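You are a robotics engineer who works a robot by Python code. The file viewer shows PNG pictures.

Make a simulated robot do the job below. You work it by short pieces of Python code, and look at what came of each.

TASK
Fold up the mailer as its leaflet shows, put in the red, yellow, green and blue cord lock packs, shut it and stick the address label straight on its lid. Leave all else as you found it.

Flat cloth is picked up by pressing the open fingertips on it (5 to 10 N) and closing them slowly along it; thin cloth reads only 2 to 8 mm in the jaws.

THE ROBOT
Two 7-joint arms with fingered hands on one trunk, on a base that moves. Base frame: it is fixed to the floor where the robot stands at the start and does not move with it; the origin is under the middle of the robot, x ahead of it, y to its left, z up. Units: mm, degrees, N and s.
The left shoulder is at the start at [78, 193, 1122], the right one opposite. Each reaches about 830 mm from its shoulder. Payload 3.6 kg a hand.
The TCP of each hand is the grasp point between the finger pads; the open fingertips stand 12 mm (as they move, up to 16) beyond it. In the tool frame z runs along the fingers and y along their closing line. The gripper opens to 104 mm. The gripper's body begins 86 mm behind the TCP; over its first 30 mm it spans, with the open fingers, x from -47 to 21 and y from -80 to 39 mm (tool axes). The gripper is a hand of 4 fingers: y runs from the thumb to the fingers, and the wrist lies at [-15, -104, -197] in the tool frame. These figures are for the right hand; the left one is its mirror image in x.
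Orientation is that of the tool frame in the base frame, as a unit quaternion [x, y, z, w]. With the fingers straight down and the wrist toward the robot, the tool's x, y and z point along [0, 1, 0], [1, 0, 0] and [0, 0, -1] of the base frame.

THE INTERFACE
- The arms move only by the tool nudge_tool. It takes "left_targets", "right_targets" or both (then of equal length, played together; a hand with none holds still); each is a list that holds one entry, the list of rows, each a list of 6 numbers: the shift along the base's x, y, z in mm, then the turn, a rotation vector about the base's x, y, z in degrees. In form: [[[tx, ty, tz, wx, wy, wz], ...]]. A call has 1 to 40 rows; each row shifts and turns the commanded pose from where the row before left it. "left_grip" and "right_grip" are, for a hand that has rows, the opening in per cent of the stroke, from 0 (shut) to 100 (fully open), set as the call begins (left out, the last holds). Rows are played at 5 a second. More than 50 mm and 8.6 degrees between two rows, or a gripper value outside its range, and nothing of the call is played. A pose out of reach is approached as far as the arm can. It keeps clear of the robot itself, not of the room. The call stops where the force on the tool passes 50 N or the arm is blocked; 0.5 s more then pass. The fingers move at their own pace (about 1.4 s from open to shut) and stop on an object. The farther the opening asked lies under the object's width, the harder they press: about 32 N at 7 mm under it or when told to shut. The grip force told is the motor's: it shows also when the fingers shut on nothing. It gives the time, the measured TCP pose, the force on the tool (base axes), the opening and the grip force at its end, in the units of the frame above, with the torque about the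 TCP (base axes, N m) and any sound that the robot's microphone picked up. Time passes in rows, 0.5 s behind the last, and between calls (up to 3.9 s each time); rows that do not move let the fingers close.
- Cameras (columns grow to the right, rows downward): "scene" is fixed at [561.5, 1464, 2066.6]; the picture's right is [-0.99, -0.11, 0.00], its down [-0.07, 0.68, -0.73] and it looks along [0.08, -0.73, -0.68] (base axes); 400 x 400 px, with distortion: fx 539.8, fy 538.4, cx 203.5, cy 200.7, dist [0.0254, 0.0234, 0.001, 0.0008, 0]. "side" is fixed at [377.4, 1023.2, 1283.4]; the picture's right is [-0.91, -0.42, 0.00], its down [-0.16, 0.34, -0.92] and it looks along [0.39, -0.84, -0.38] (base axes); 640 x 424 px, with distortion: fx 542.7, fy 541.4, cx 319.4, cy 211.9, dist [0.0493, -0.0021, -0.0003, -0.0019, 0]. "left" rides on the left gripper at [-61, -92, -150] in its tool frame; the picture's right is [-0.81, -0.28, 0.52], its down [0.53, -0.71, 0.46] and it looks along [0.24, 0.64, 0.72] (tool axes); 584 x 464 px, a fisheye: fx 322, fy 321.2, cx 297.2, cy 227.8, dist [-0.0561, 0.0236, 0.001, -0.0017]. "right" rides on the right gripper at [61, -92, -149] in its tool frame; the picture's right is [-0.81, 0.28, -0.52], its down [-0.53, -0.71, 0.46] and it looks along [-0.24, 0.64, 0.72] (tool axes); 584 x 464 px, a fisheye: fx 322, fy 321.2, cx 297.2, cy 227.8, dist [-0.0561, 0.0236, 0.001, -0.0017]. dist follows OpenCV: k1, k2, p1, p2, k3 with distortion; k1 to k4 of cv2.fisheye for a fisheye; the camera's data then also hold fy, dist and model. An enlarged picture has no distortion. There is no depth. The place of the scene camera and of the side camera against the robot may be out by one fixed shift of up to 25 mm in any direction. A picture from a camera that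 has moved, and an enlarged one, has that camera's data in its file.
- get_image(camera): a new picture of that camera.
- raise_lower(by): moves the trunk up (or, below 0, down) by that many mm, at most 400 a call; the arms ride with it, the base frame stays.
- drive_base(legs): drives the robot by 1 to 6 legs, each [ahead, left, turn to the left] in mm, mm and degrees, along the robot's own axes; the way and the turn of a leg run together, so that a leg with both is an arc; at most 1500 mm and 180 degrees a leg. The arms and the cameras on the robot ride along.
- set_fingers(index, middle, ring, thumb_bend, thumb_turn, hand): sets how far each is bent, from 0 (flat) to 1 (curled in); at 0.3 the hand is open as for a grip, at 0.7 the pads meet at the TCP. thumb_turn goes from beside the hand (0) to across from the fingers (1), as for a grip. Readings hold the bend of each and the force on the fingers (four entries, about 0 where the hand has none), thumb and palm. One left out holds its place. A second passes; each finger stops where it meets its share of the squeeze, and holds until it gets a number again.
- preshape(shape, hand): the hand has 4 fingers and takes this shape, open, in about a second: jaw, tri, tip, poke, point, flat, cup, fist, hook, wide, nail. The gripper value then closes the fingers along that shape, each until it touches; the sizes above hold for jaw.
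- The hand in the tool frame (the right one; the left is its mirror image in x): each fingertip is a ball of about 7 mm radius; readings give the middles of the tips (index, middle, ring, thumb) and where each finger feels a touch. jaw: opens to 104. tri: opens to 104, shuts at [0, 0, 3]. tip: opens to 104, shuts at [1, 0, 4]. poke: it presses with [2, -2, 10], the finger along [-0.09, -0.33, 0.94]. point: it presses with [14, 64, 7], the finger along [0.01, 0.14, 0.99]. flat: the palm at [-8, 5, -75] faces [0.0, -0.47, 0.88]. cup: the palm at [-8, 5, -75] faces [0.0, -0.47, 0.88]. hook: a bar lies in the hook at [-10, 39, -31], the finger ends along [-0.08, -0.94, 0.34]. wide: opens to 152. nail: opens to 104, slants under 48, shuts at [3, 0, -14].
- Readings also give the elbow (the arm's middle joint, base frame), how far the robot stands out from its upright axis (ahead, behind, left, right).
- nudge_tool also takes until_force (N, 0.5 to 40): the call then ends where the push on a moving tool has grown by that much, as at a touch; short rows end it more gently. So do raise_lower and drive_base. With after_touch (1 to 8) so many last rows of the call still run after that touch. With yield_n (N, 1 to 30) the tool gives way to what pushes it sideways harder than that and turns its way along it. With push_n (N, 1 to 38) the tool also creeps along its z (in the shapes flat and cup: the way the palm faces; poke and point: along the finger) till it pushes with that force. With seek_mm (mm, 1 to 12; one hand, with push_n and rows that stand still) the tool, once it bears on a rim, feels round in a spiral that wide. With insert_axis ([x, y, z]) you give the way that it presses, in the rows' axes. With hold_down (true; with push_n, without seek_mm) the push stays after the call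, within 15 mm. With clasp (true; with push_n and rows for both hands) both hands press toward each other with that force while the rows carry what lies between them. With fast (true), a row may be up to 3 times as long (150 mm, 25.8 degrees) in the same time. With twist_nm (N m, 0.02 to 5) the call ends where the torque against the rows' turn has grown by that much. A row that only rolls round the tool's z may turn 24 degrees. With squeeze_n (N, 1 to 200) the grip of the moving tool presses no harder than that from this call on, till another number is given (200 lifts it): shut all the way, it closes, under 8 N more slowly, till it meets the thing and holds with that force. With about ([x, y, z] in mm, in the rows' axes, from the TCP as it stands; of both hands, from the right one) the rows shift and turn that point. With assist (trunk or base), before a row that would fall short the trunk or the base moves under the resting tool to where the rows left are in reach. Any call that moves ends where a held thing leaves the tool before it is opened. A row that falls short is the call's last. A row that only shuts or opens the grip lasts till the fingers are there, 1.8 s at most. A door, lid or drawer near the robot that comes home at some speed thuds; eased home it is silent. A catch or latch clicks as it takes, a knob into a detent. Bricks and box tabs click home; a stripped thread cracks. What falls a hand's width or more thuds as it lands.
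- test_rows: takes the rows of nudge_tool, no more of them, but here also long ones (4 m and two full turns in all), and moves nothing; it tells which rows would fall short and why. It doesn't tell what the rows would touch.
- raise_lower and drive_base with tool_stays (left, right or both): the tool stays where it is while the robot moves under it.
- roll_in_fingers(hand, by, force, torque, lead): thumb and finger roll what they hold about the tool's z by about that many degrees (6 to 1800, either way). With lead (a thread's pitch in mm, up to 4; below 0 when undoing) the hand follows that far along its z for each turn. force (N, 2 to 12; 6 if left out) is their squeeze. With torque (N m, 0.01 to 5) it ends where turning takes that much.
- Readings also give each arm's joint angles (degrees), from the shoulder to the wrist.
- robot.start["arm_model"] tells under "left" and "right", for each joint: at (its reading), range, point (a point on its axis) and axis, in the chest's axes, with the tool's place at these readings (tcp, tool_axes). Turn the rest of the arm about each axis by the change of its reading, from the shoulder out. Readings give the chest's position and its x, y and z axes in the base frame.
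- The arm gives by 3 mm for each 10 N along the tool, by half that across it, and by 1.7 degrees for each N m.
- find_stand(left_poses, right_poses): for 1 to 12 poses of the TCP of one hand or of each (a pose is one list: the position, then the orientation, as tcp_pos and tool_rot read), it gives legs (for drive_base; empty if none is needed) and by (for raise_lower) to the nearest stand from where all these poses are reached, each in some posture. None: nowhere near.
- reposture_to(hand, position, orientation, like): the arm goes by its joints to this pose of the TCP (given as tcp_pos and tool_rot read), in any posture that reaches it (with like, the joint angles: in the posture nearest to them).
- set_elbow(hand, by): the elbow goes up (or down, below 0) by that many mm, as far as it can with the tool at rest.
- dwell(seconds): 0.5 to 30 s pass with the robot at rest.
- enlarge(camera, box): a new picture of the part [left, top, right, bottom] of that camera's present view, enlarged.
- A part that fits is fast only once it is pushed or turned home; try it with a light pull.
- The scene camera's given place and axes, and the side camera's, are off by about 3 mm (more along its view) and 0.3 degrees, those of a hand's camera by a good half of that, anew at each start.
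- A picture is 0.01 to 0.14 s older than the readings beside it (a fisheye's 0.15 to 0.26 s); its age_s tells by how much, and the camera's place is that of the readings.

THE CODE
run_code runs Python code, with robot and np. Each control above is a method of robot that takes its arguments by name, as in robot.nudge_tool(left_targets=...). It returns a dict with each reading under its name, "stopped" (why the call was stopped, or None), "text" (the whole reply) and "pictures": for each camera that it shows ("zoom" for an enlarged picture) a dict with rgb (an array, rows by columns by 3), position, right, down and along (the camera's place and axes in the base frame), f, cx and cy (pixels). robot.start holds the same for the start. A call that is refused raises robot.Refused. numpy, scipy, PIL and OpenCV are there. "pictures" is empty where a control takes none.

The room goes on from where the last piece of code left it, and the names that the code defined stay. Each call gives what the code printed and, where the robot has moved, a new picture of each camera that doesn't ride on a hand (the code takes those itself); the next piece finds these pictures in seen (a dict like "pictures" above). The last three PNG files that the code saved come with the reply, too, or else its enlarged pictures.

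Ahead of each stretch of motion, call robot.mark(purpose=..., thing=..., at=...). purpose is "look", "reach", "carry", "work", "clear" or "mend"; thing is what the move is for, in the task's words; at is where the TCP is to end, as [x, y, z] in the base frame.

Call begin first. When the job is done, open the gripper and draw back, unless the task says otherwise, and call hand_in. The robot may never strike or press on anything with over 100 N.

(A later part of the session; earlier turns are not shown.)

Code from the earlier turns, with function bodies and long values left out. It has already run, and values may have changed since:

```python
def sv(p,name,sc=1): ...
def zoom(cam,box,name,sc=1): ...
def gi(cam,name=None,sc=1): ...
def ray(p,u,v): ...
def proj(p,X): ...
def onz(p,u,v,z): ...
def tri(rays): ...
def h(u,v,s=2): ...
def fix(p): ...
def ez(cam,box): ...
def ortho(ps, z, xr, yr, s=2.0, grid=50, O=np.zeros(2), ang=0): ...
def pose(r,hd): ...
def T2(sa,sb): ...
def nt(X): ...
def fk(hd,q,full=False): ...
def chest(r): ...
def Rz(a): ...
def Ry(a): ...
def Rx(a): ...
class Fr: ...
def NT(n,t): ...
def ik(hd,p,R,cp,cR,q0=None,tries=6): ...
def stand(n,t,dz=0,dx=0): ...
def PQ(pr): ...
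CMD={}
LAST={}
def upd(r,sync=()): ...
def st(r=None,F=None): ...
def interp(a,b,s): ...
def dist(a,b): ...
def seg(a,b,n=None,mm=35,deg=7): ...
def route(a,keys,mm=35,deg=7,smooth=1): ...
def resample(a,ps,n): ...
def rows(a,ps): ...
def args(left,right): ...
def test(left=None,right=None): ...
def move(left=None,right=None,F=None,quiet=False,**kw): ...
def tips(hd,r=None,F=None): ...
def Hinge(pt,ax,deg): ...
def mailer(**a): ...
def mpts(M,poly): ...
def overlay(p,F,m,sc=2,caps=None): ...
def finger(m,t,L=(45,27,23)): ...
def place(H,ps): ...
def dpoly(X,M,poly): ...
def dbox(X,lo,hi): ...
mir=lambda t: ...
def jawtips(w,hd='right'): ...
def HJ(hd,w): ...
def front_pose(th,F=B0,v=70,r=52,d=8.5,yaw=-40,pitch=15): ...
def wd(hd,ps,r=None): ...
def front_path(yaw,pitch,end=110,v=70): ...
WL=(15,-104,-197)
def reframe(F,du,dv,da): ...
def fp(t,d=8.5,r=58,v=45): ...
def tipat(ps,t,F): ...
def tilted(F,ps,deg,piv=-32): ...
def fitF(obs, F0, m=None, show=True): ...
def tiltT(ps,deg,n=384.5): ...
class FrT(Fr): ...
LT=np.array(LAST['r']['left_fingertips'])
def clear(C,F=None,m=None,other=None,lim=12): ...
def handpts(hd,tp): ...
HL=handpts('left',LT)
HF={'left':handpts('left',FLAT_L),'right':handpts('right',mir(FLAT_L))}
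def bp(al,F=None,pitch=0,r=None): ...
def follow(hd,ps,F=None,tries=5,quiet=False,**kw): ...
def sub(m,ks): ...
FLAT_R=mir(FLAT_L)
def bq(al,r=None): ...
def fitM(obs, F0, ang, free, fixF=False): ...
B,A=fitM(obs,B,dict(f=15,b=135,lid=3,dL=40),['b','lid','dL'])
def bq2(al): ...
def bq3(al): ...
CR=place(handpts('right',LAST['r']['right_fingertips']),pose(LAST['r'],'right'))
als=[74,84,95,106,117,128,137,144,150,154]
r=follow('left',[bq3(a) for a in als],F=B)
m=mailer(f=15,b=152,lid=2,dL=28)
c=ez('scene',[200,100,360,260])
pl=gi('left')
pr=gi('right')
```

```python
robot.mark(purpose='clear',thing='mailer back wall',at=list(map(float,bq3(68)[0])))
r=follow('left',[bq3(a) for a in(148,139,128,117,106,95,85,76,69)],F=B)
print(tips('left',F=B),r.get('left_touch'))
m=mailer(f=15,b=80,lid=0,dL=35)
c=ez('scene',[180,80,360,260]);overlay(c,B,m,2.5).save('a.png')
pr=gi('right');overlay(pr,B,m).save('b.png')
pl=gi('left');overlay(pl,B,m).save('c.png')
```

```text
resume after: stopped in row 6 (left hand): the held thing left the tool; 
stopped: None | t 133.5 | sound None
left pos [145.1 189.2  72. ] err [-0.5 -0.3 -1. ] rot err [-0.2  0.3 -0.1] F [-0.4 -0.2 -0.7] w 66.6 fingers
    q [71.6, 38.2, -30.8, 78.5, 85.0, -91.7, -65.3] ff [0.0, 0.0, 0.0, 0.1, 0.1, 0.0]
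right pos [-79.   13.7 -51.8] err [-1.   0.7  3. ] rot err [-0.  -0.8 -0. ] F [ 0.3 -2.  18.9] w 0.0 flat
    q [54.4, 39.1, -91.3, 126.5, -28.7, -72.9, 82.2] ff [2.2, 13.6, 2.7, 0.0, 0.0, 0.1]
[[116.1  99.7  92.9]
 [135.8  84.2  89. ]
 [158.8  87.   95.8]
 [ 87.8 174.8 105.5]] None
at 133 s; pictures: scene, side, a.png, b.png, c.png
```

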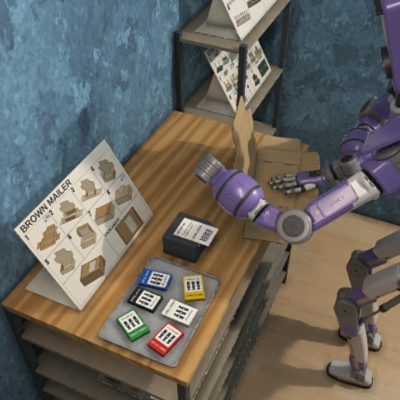

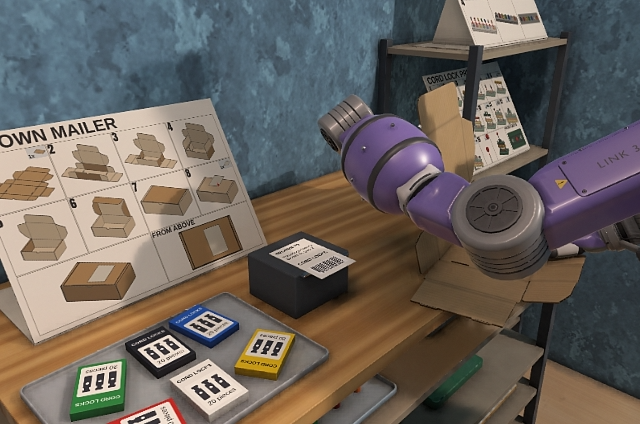

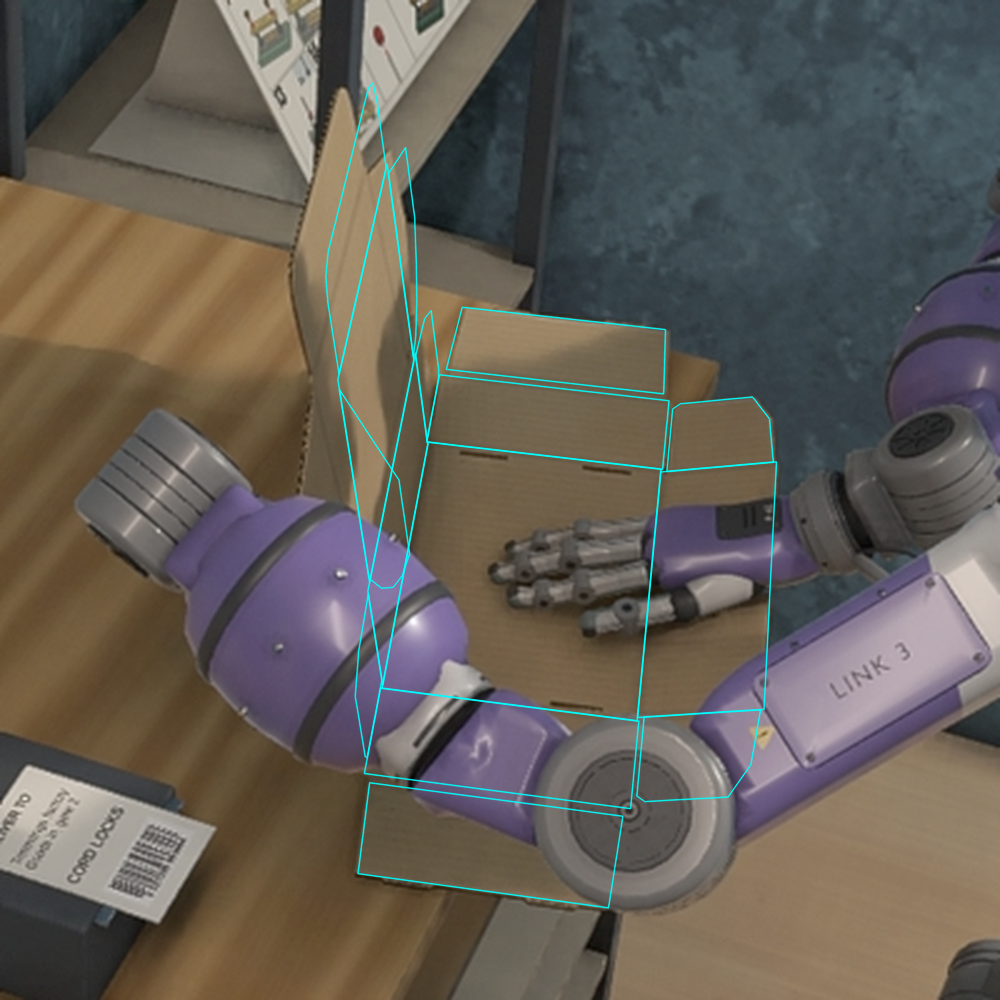

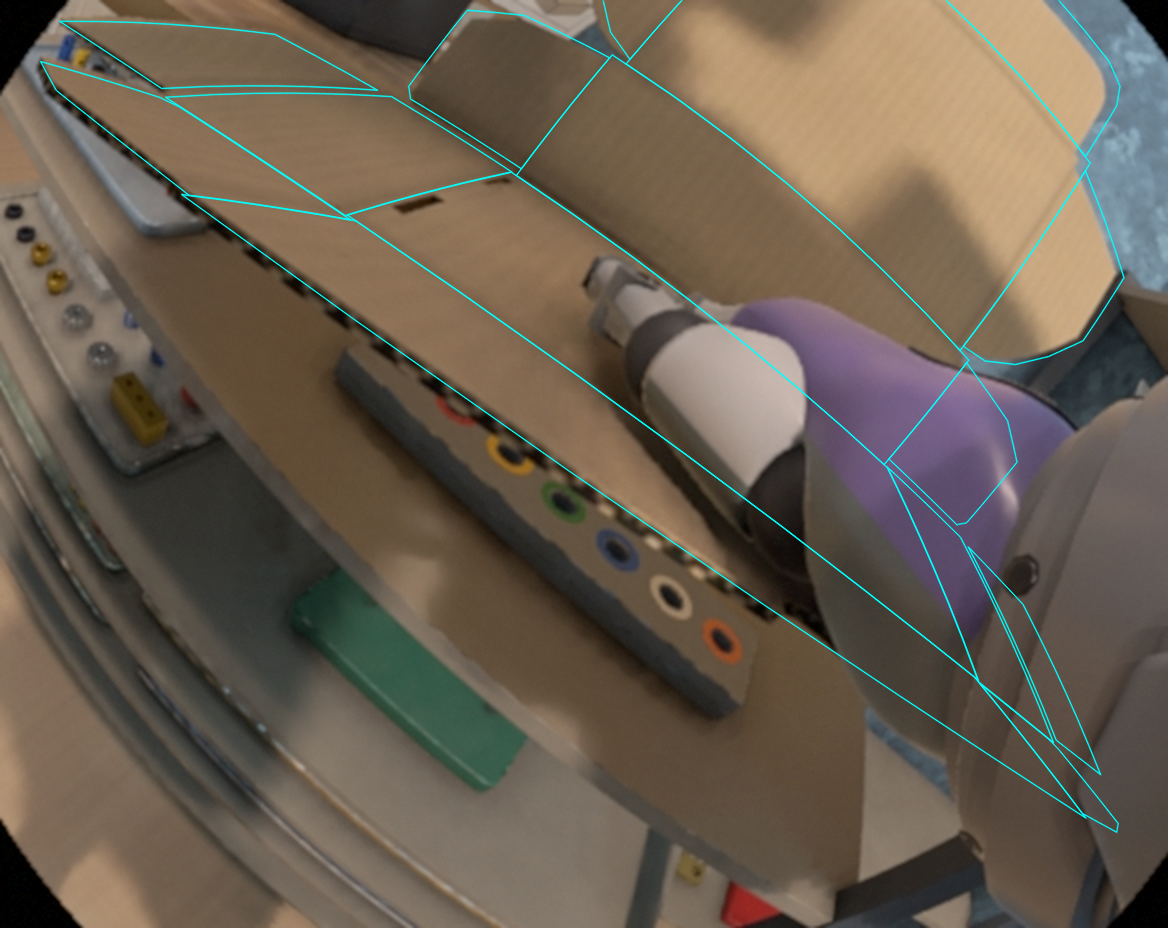

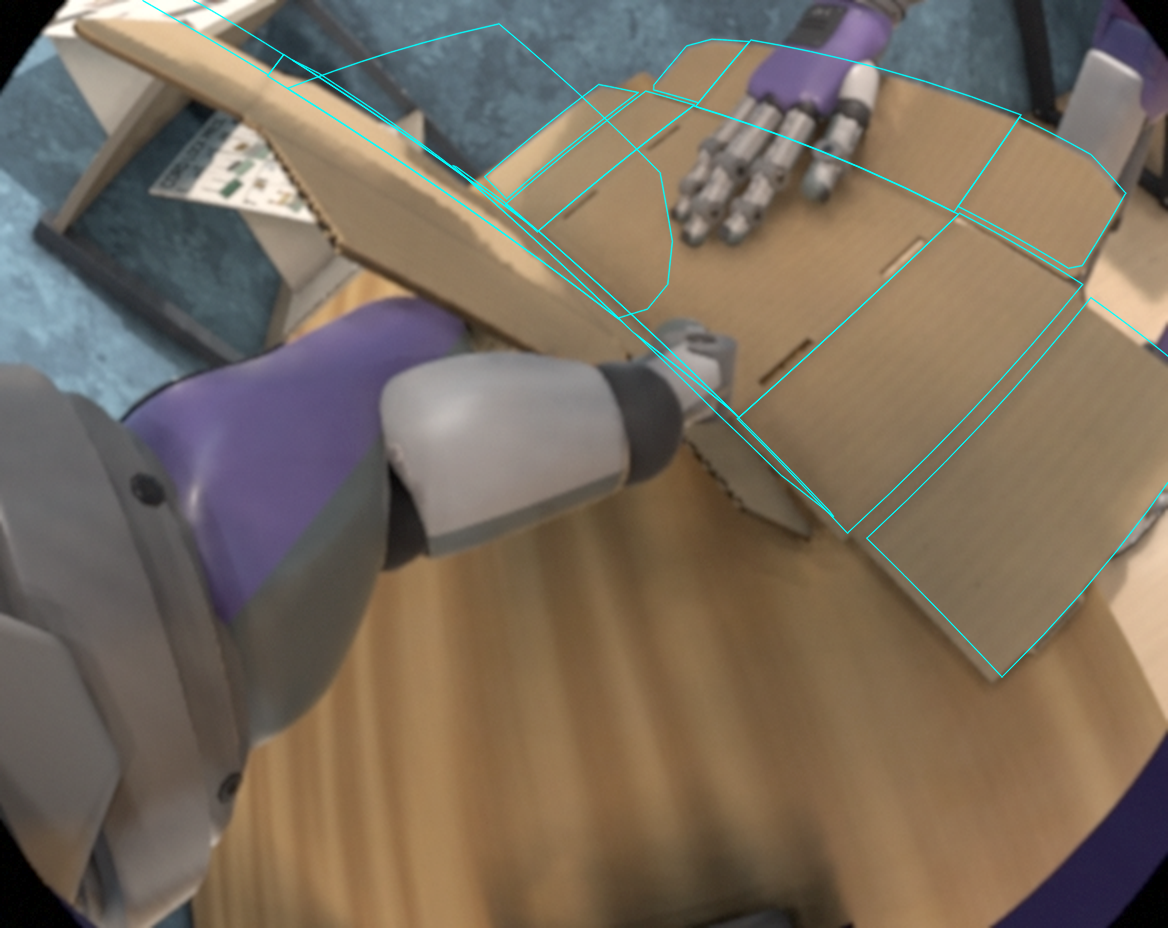

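```python
A=dict(f=15,b=77,lid=0,dL=-10,ebL=-10,ebR=-10)
LT=np.array(LAST['r']['left_fingertips']);print(LT);HL=handpts('left',LT)
CMD['left']=pose(LAST['r'],'left');CMD['right']=pose(LAST['r'],'right')
hold2=B.pose((46,-25,7),10,-16,tip=FLAT_R[1]);CR=place(HF['right'],hold2)
for f in(90,110,125,140,145):print(f,clear(CR,B,mailer(**{**A,'f':f}),lim=15))
def fq(t):
    a=np.radians(t);r=np.interp(t,[15,60,140],[54,58,58]);d=np.interp(t,[10,25,50],[24,16,8.5]);v=np.interp(t,[15,70],[62,45])
    return B.pose((-77-r*np.cos(a)-d*np.sin(a),v,-1.5+r*np.sin(a)-d*np.cos(a)),np.interp(t,[15,140],[-64,-56]),np.interp(t,[15,70,140],[28,26,12]),tip=LT[2])
for t in(10,20,40,60,90,110,130,145):
    p=fq(t);print(t,wd('left',[p]),nt(p[0]+p[1].apply(WL)).round(),clear(place(HL,p),B,mailer(**{**A,'f':t}),CR,lim=8))
k0=B.pose((118,200,105),-98,0,tip=LT[0]);k1=B.pose((20,225,110),-85,10,tip=LT[0]);k2=B.pose((-130,190,75),-72,26,tip=LT[2]);k3=B.pose((-185,125,20),-64,28,tip=LT[2]);k4=B.pose((-172,100,-14),-64,28,tip=LT[2])
pa=route(CMD['left'],[(k0[0],k0[1],28),k1,k2,(k3[0],k3[1],30),(k4[0],k4[1],20)],mm=40,smooth=1)
for p in pa:print(tipat(p,LT[2],B).round(),wd('left',[p]),clear(place(HL,p),B,mailer(**A),CR,lim=12))
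test(left=pa+seg(k4,fq(10),3)+[fq(t) for t in range(20,146,10)])
```

```text
[[-11.3  93.5 -20.4]
 [ 11.  104.9 -16.6]
 [ 33.   97.8 -23.5]
 [-53.6  25.3 -33.2]]
90 ['table:middleD 3', 'base:middleD 0']
110 ['table:middleD 3', 'base:middleD 0', 'front:thumbP 11']
125 ['table:middleD 3', 'base:middleD 0', 'front:thumbD 7']
140 ['table:middleD 3', 'base:middleD 0', 'front:thumbD 5']
145 ['table:middleD 3', 'base:middleD 0', 'front:thumbD 5']
10 [330] [108. 376. 866.] ['front:ringP 6']
20 [313] [107. 373. 883.] ['front:ringP 5']
40 [285] [111. 364. 912.] ['front:ringD 3']
60 [266] [123. 357. 934.] ['front:ringD -0']
90 [243] [149. 350. 966.] ['front:ringD 0']
110 [237] [170. 345. 982.] ['front:ringD -0']
130 [239] [190. 340. 992.] ['front:ringD -0', 'OTHER:ringD 34']
145 [248] [204. 338. 990.] ['front:ringD 0', 'OTHER:ringD 27']
[159. 113.  99.] [500] ['dL:indexP -7']
[160. 138. 102.] [500] ['dL:indexM -4']
[161. 164. 105.] [501] ['dL:indexD 8']
[155. 185. 108.] [495] []
[137. 198. 110.] [474] []
[113. 206. 111.] [446] []
[ 89. 216. 113.] [420] []
[ 63. 221. 112.] [394] []
[ 33. 219. 108.] [366] []
[  0. 212. 102.] [339] []
[-32. 206.  95.] [316] []
[-64. 201.  89.] [298] []
[-97. 195.  82.] [286] []
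[-125.  187.   73.] [281] []
[-144.  174.   61.] [280] []
[-157.  157.   48.] [282] []
[-171.  141.   34.] [288] []
[-180.  127.   21.] [297] []
[-181.  117.    9.] [307] []
[-176.  108.   -3.] [317] []
[-172.  100.  -14.] [327] []
left hand would fall short: row 33, 34 (row 33: joint 4 at its end (1 is at the shoulder); short by 10.0 mm and 2.0 degrees; the last pose is in reach with the trunk moved by 50.0 mm; with assist the robot looks for a place from which the rows are in reach)
left fingertips at the last pose, as now bent (base frame): [[384.0, 45.0, 863.0], [410.0, 45.0, 863.0], [425.0, 64.0, 868.0], [313.0, 84.0, 862.0]]
at 133 s; pictures: scene, side
```

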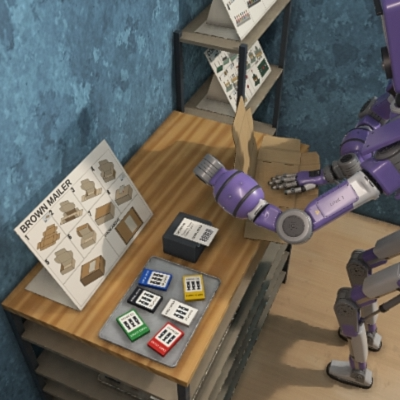

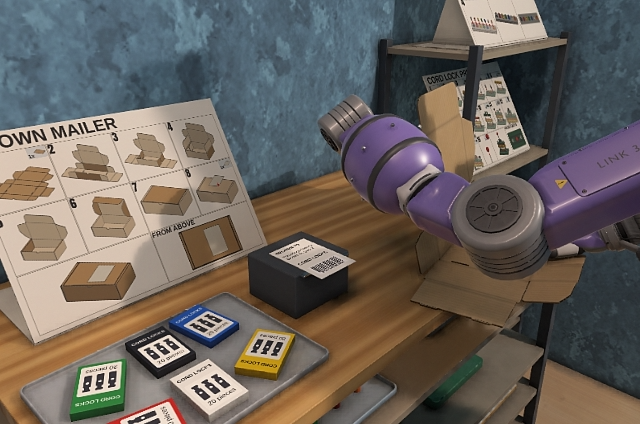

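```python
hold2=B.pose((50,-32,7),10,-21,tip=FLAT_R[1]);CR=place(HF['right'],hold2)
for f in(90,125,145):print(f,clear(CR,B,mailer(**{**A,'f':f}),lim=20))
def fq(t):
    a=np.radians(t);r=np.interp(t,[15,60,140],[54,58,58]);d=np.interp(t,[10,25,50],[21,14,8.5]);v=np.interp(t,[15,70],[62,52])
    return B.pose((-77-r*np.cos(a)-d*np.sin(a),v,-1.5+r*np.sin(a)-d*np.cos(a)),np.interp(t,[15,140],[-64,-66]),np.interp(t,[15,70,140],[28,28,25]),tip=LT[2])
for t in(10,60,110,130,145):
    p=fq(t);print(t,wd('left',[p]),clear(place(HL,p),B,mailer(**{**A,'f':t}),CR,lim=8))
k00=B.pose((126,130,92),-101,0,tip=LT[0]);k0=B.pose((124,203,105),-98,0,tip=LT[0])
pa=route(CMD['left'],[(k00[0],k00[1],18),(k0[0],k0[1],28),k1,k2,(k3[0],k3[1],30),(k4[0],k4[1],20)],mm=42,smooth=1)
c=CMD['right'];u1=(c[0]+[0,0,50],c[1]);hh=(hold2[0]+[0,0,34],hold2[1])
rp=route(c,[(u1[0],u1[1],12),(hh[0],hh[1],12)],deg=3.5,smooth=2);rp=[c,c,c]+rp
print(len(pa),len(rp))
_,pl_,pr_=args(pa,rp)
for p,q in zip(pl_,pr_):print(clear(place(HF['right'],(q[0]-[0,0,10],q[1])),B,mailer(**A),place(HL,p),lim=5),end='')
t=test(left=pa+seg(k4,fq(10),3)+[fq(t) for t in range(20,146,10)]);t=test(right=rp)
```

```text
90 ['table:middleD 3', 'base:middleD 0', 'back:middleD 20']
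125 ['table:middleD 3', 'base:middleD 0', 'front:thumbD 17', 'back:middleD 20']
145 ['table:middleD 3', 'base:middleD 0', 'front:thumbD 13', 'back:middleD 20']
10 [327] ['front:ringP 3', 'efL:ringP 6']
60 [275] ['front:ringD 0']
110 [276] ['front:ringD 0']
130 [289] ['front:ringD -0']
145 [302] ['front:ringD 0']
22 20
['table:middleD -12', 'base:indexD -9', 'front:thumbP -12']['table:middleD -12', 'base:indexD -9', 'front:thumbP -12']['table:middleD -12', 'base:indexD -9', 'front:thumbP -12']['table:middleD -6', 'base:middleD -8', 'front:thumbP -6']['table:middleD 3', 'base:middleD 0', 'front:thumbP 3'][][][][][][][][][][][][][][][][][]every row is in reach
left fingertips at the last pose, as now bent (base frame): [[382.0, 58.0, 862.0], [408.0, 54.0, 865.0], [425.0, 71.0, 868.0], [319.0, 107.0, 845.0]]
every row is in reach
right fingertips at the last pose, as now bent (base frame): [[493.0, 1.0, 856.0], [502.0, -22.0, 848.0], [498.0, -44.0, 855.0], [464.0, 26.0, 894.0]]
at 133 s; pictures: scene, side
```

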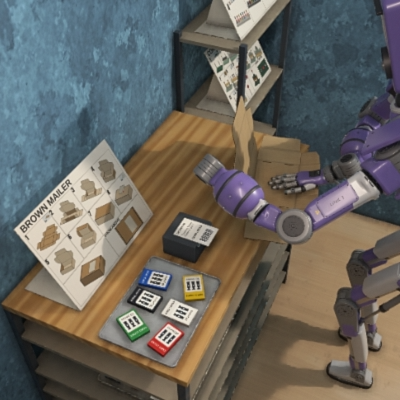

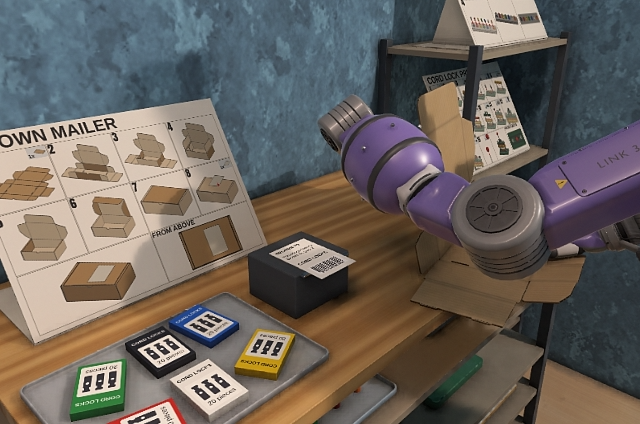

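```python
hh=(hold2[0]+[0,0,42],hold2[1]);u1=(c[0]+[0,0,55],c[1])
rp=[c,c,c]+route(c,[(u1[0],u1[1],12),(hh[0],hh[1],12)],deg=3.5,smooth=2)
robot.mark(purpose='reach',thing='mailer front wall',at=list(map(float,k4[0])))
r=move(left=pa,right=rp,F=B);print(tips('right',F=B),tips('left',F=B))
m=mailer(**A)
c=ez('scene',[200,80,380,260]);overlay(c,B,m,2.5).save('a.png')
pr=gi('right');overlay(pr,B,m).save('b.png')
a=ez('side',[370,80,630,340]);overlay(a,B,m).save('c.png')
```

```text
["left joints allow a turn about the tool's z of: [230.0, -30.0]", "right joints allow a turn about the tool's z of: [140.0, -200.0]"]
stopped: None | t 138.9 | sound None
left pos [-233.8  153.3  -78.3] err [0.9 0.  2.4] rot err [ 0.3 -0.4  0.3] F [0.4 0.6 0. ] w 66.7 fingers
    q [-34.5, 11.9, 1.7, 126.0, 88.0, -39.6, -99.4] ff [0.1, 0.1, 0.0, 0.0, 0.0, 0.0]
right pos [-59.7 -41.7  58.8] err [ -3.8  -1.2 -10.7] rot err [-0.2  4.  -0.3] F [ 0.1 -0.1  0.4] w 95.8 flat
    q [82.6, 35.9, -69.8, 121.0, 56.9, -95.3, 52.7] ff [0.0, 0.0, 0.0, 0.0, 0.0, 0.0]
[[ 34.3 -14.6  40.3]
 [ 45.4 -34.6  32.1]
 [ 43.  -57.4  39.8]
 [  3.5  10.5  77. ]] [[-212.9   82.8  -16.2]
 [-186.8   81.8  -14.5]
 [-171.3  100.   -11.5]
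 [-279.2  123.3  -37.5]]
at 139 s; pictures: scene, side, a.png, b.png, c.png
```

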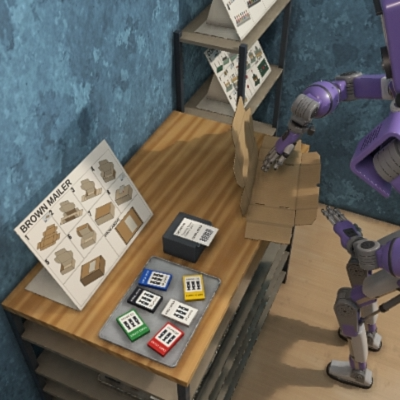

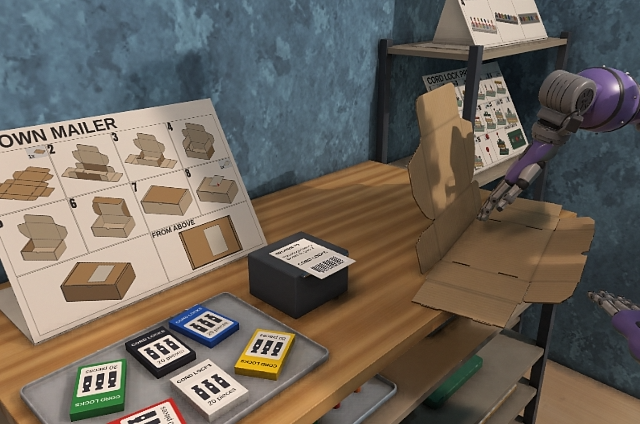

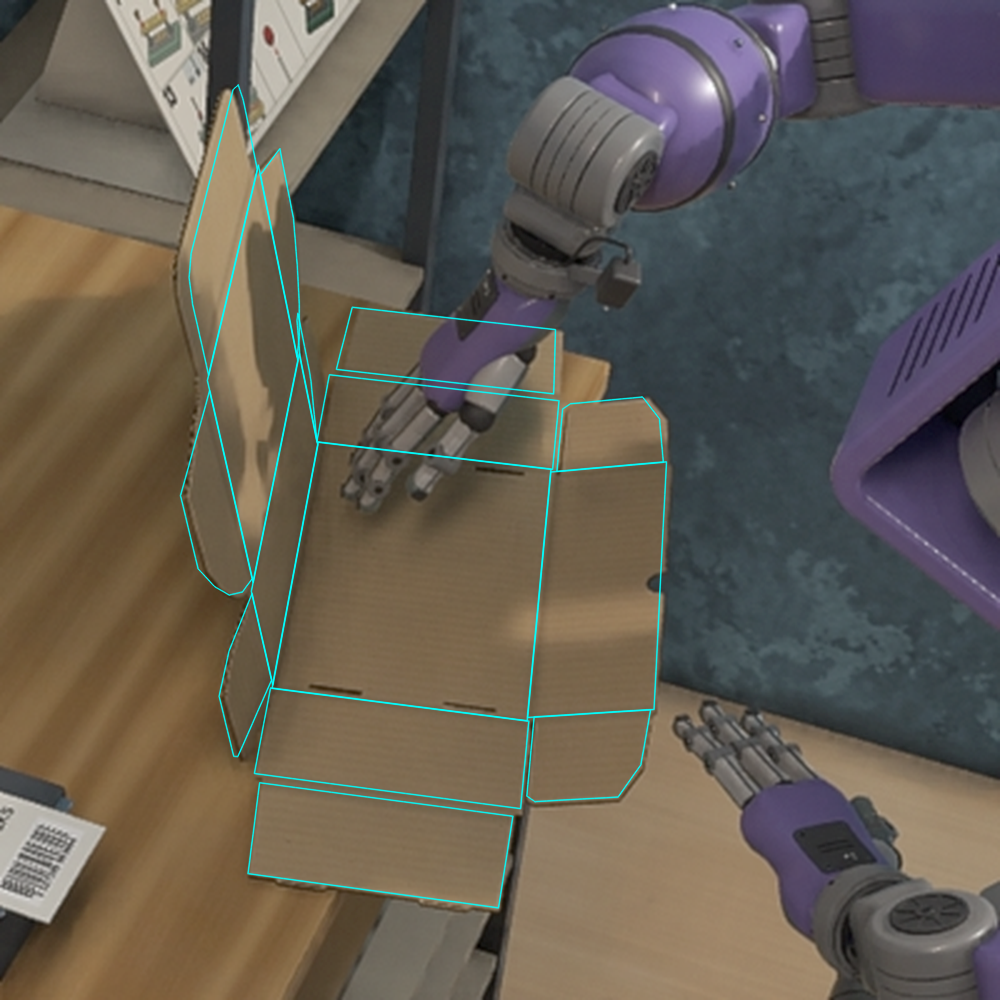

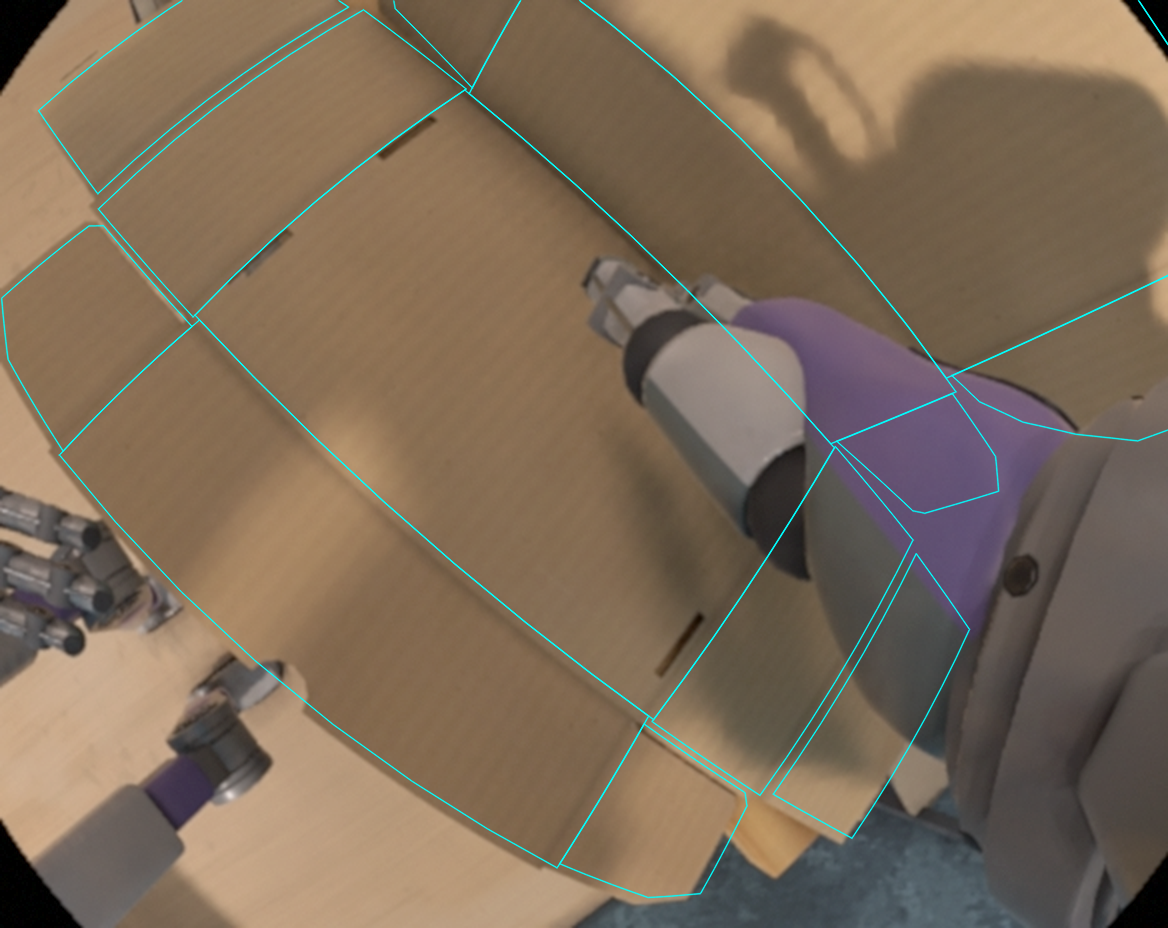

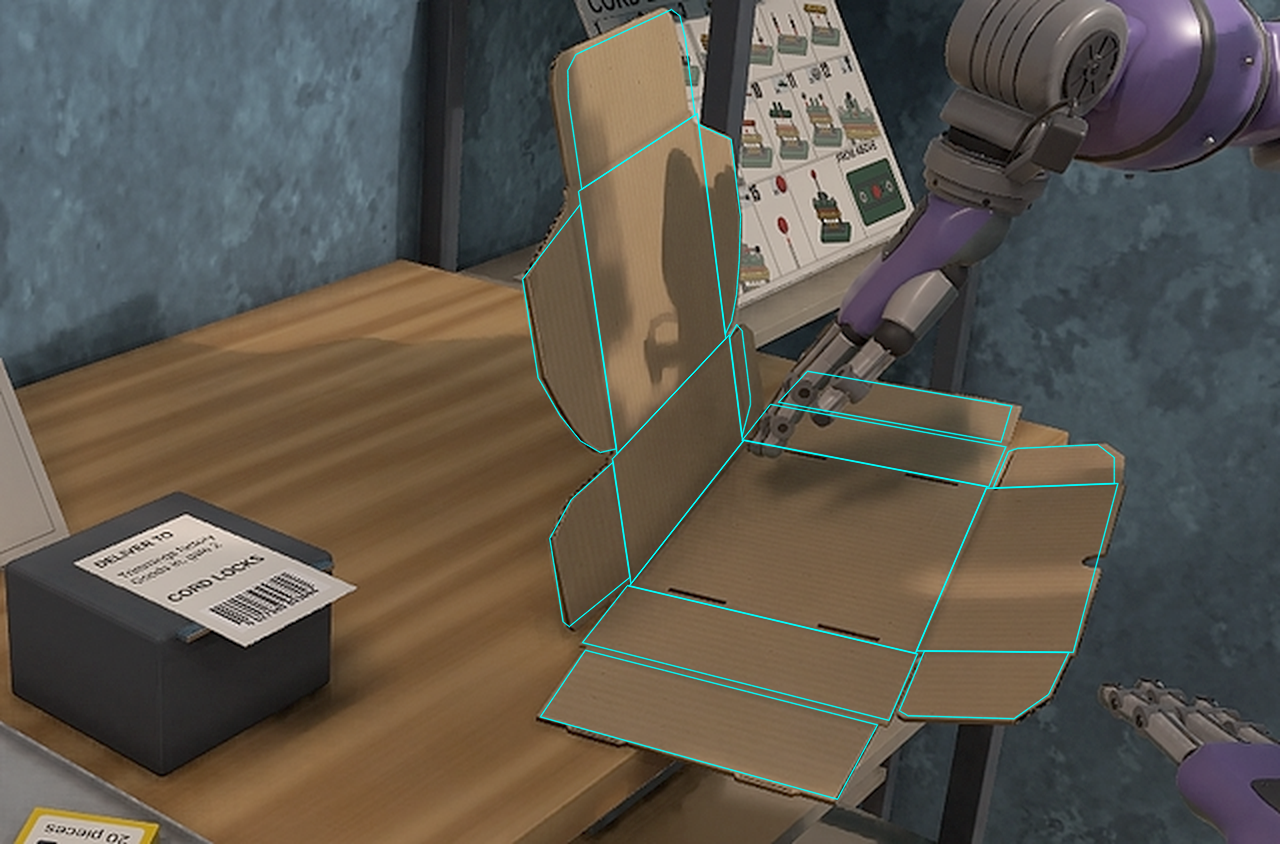

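```python
B=reframe(B,-1,0,-0.3);A.update(b=76,ebR=-3)
CMD['right']=pose(LAST['r'],'right')
hold2=B.pose((50,-32,7),10,-21,tip=FLAT_R[1]);dn=lambda p,d:(p[0]-[0,0,d],p[1])
robot.mark(purpose='work',thing='mailer front wall',at=list(map(float,hold2[0])))
r=move(right=seg(CMD['right'],dn(hold2,-4),3)+seg(dn(hold2,-4),dn(hold2,9),4),F=B);print(tips('right',F=B))
```

```text
["right joints allow a turn about the tool's z of: [120.0, -210.0]"]
stopped: None | t 140.7 | sound None
left pos [-234.1  152.1  -78.2] err [0.4 0.1 2.5] rot err [ 0.3 -0.4  0.3] F [ 0.4 -0.4  0.6] w 66.7 fingers
    q [-34.4, 11.9, 1.7, 126.0, 88.0, -39.6, -99.4] ff [0.0, 0.0, 0.0, 0.1, 0.1, 0.0]
right pos [-54.6 -37.7  21.2] err [1.5 2.3 2.7] rot err [ 0.2 -1.   0. ] F [-2.8 -0.5  6.8] w 95.8 flat
    q [77.6, 37.4, -72.4, 121.5, 47.0, -88.4, 52.6] ff [0.0, 6.3, 0.1, 0.0, 0.0, 0.0]
[[ 40.5 -10.1  11.3]
 [ 53.2 -29.6   3.1]
 [ 49.4 -52.8  10.9]
 [  6.5  14.4  45.6]]
at 141 s; pictures: scene, side
```

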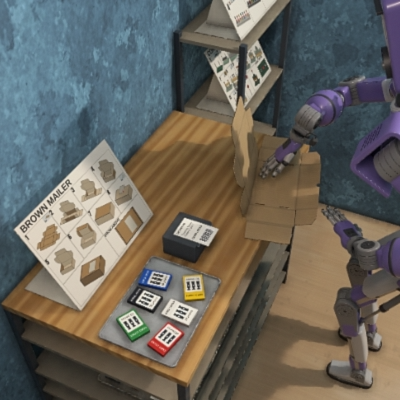

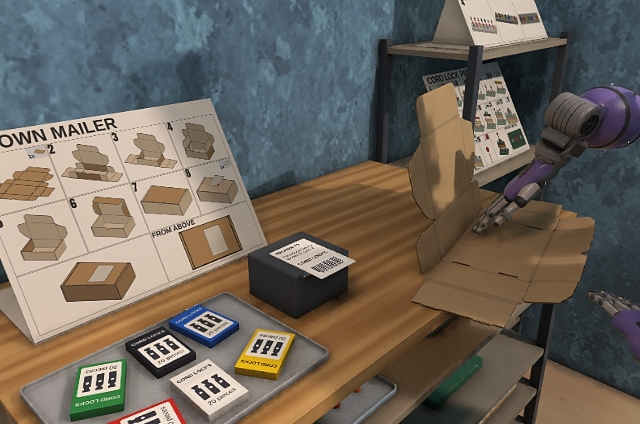

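```python
r=move(right=seg(CMD['right'],dn(hold2,20),4),F=B);print(tips('right',F=B))
if 16<r['right_contact_force'][2]<35:
    CMD['left']=pose(r,'left')
    r=follow('left',seg(CMD['left'],fq(10),4)+[fq(t) for t in(18,27,36,45,54,63,72,81,90,99,108)],F=B);print(tips('left',F=B))
m=mailer(**{**A,'f':106})
a=ez('side',[370,130,630,340]);overlay(a,B,m).save('a.png')
pr=gi('right');overlay(pr,B,m).save('b.png')
```

```text
["right joints allow a turn about the tool's z of: [120.0, -210.0]"]
stopped: None | t 141.9 | sound None
left pos [-234.9  152.2  -78.5] err [-0.4  0.2  2.2] rot err [ 0.3 -0.4  0.3] F [ 0.6  0.4 -0.2] w 66.7 fingers
    q [-34.4, 11.9, 1.7, 125.9, 88.0, -39.6, -99.4] ff [0.1, 0.0, 0.0, 0.0, 0.1, 0.0]
right pos [-54.1 -38.4  13.6] err [2.  1.6 6.1] rot err [ 0.  -3.3  0.1] F [-6.5 -1.1 15.3] w 95.8 flat
    q [76.2, 38.1, -73.1, 122.4, 43.5, -86.7, 53.3] ff [0.0, 15.1, 0.0, 0.0, 0.1, 0.0]
[[ 41.4 -10.6   7.5]
 [ 58.5 -30.3   2.5]
 [ 50.3 -53.3   7.5]
 [  6.   13.8  40.5]]
at 142 s; pictures: scene, side, a.png, b.png
```

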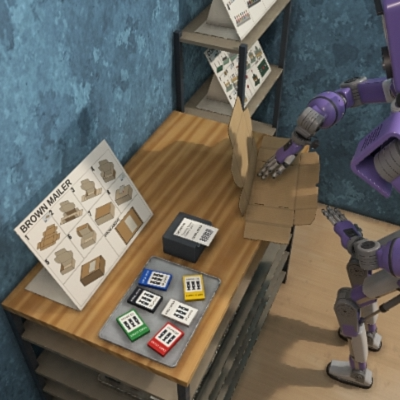

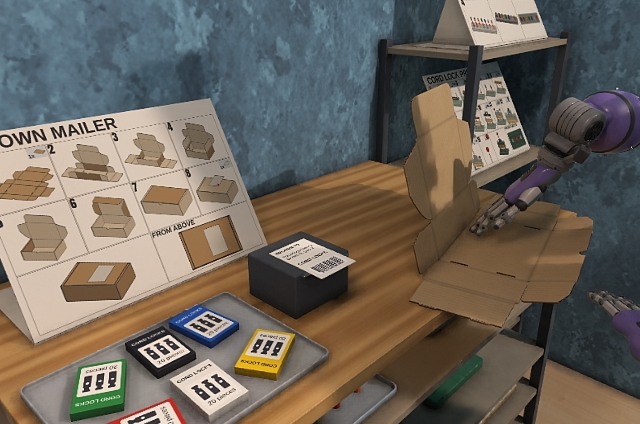

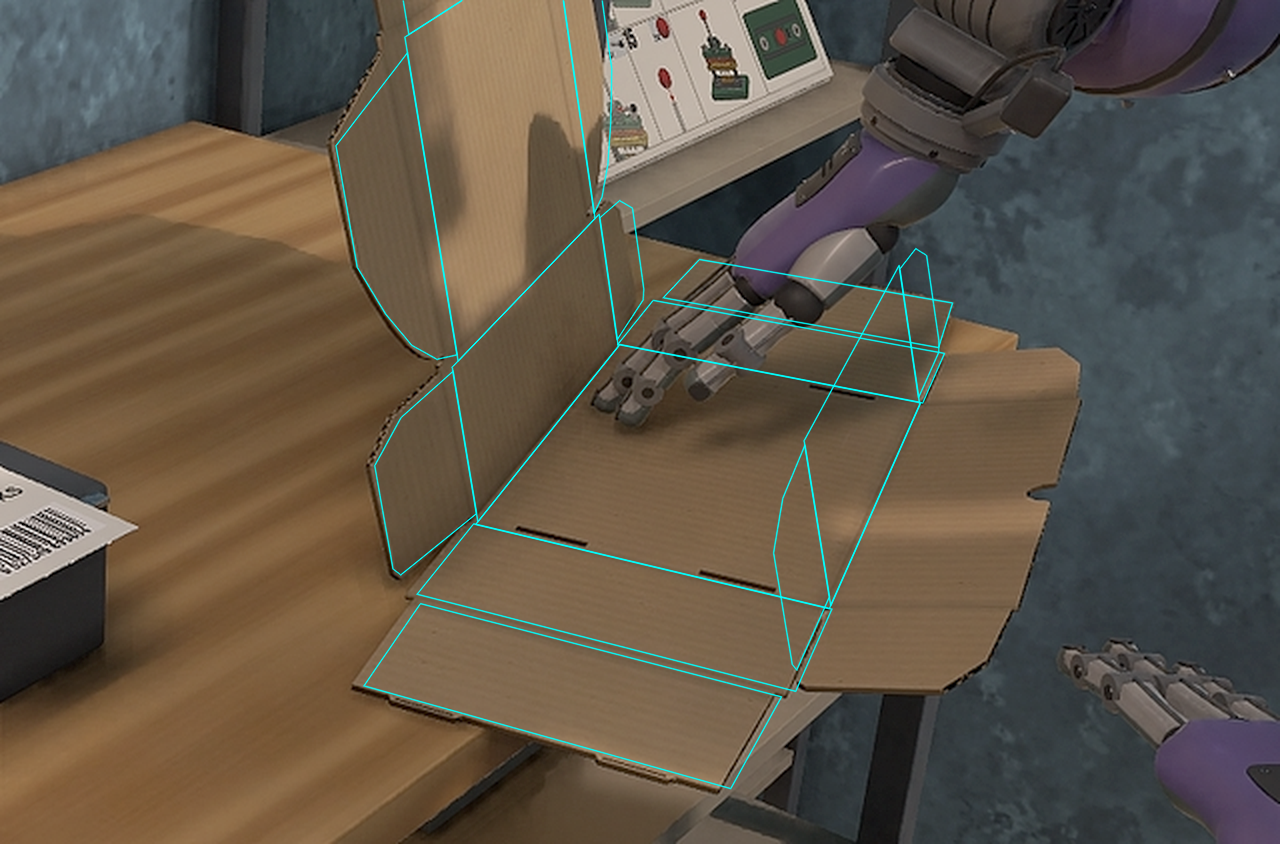

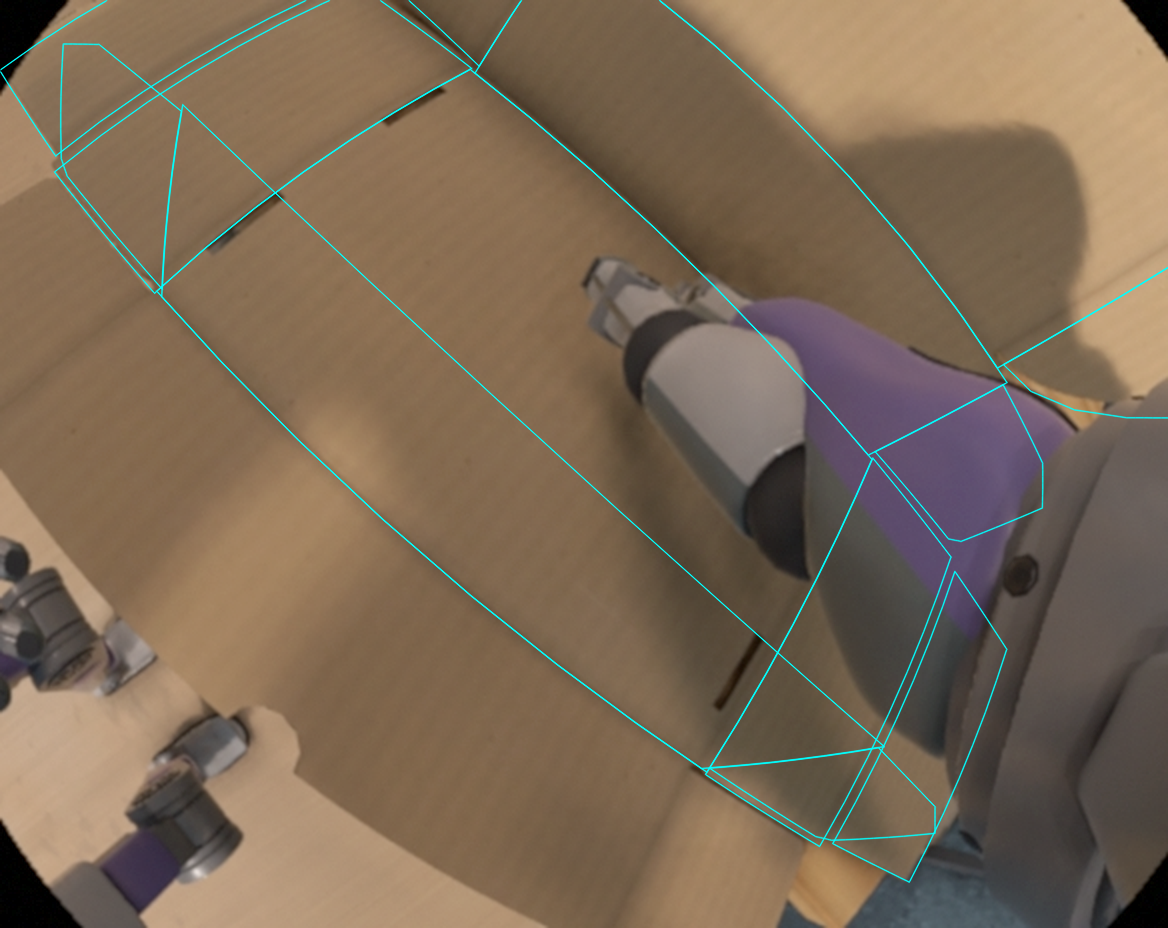

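```python
h3=B.pose((44,-32,7-30),10,-19,tip=FLAT_R[1])
r=move(right=seg(CMD['right'],h3,4),F=B);print(tips('right',F=B))
if 18<r['right_contact_force'][2]<36:
    B=reframe(B,0,0,-0.4)
    CMD['left']=pose(r,'left')
    r=follow('left',seg(CMD['left'],fq(10),4)+[fq(t) for t in(18,27,36,45,54,63,72,81,90,99,108)],F=B);print(tips('left',F=B))
m=mailer(**{**A,'f':106})
a=ez('side',[370,130,630,340]);overlay(a,B,m).save('a.png')
pr=gi('right');overlay(pr,B,m).save('b.png')
```

```text
["right joints allow a turn about the tool's z of: [120.0, -210.0]"]
stopped: None | t 143.2 | sound None
left pos [-234.9  152.2  -78.5] err [-0.4  0.2  2.2] rot err [ 0.3 -0.4  0.3] F [-0.2 -0.2  0.8] w 66.7 fingers
    q [-34.4, 11.9, 1.7, 125.9, 88.0, -39.6, -99.4] ff [0.0, 0.0, 0.0, 0.0, 0.0, 0.1]
right pos [-58.7 -38.6   4.5] err [ 4.1  1.3 10.7] rot err [ 0.3 -5.   0.2] F [-3.2 -2.6 21.8] w 95.8 flat
    q [73.6, 40.1, -74.0, 124.7, 38.0, -83.4, 54.3] ff [0.9, 18.7, 1.4, 0.0, 0.0, 0.0]
[[ 36.9 -10.6   4.8]
 [ 55.1 -30.2   3.7]
 [ 48.1 -53.7   4.6]
 [ -0.6  13.4  35.8]]
stopped: None | t 146.6 | sound None
left pos [-131.1  107.8   -7.4] err [-1.9 -0.6  0.8] rot err [-0.3  0.2 -0.6] F [-4.3  0.3 -0.9] w 66.5 fingers
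    q [-12.2, 14.5, -0.7, 136.7, 59.6, -52.8, -56.0] ff [0.0, 0.1, 3.7, 0.1, 0.0, 0.0]
right pos [-53.1 -38.2   6.3] err [ 9.5  1.6 12.5] rot err [ 0.  -5.7 -0. ] F [ 5.  -1.8 22.2] w 0.0 flat
    q [74.0, 39.8, -73.9, 125.0, 37.4, -83.8, 54.7] ff [0.1, 22.4, 0.1, 0.0, 0.1, 0.1]
[[-111.6   35.5   53.1]
 [ -85.7   33.4   54.3]
 [ -73.9   51.1   54.9]
 [-176.7   79.    33.9]]
at 147 s; pictures: scene, side, a.png, b.png
```

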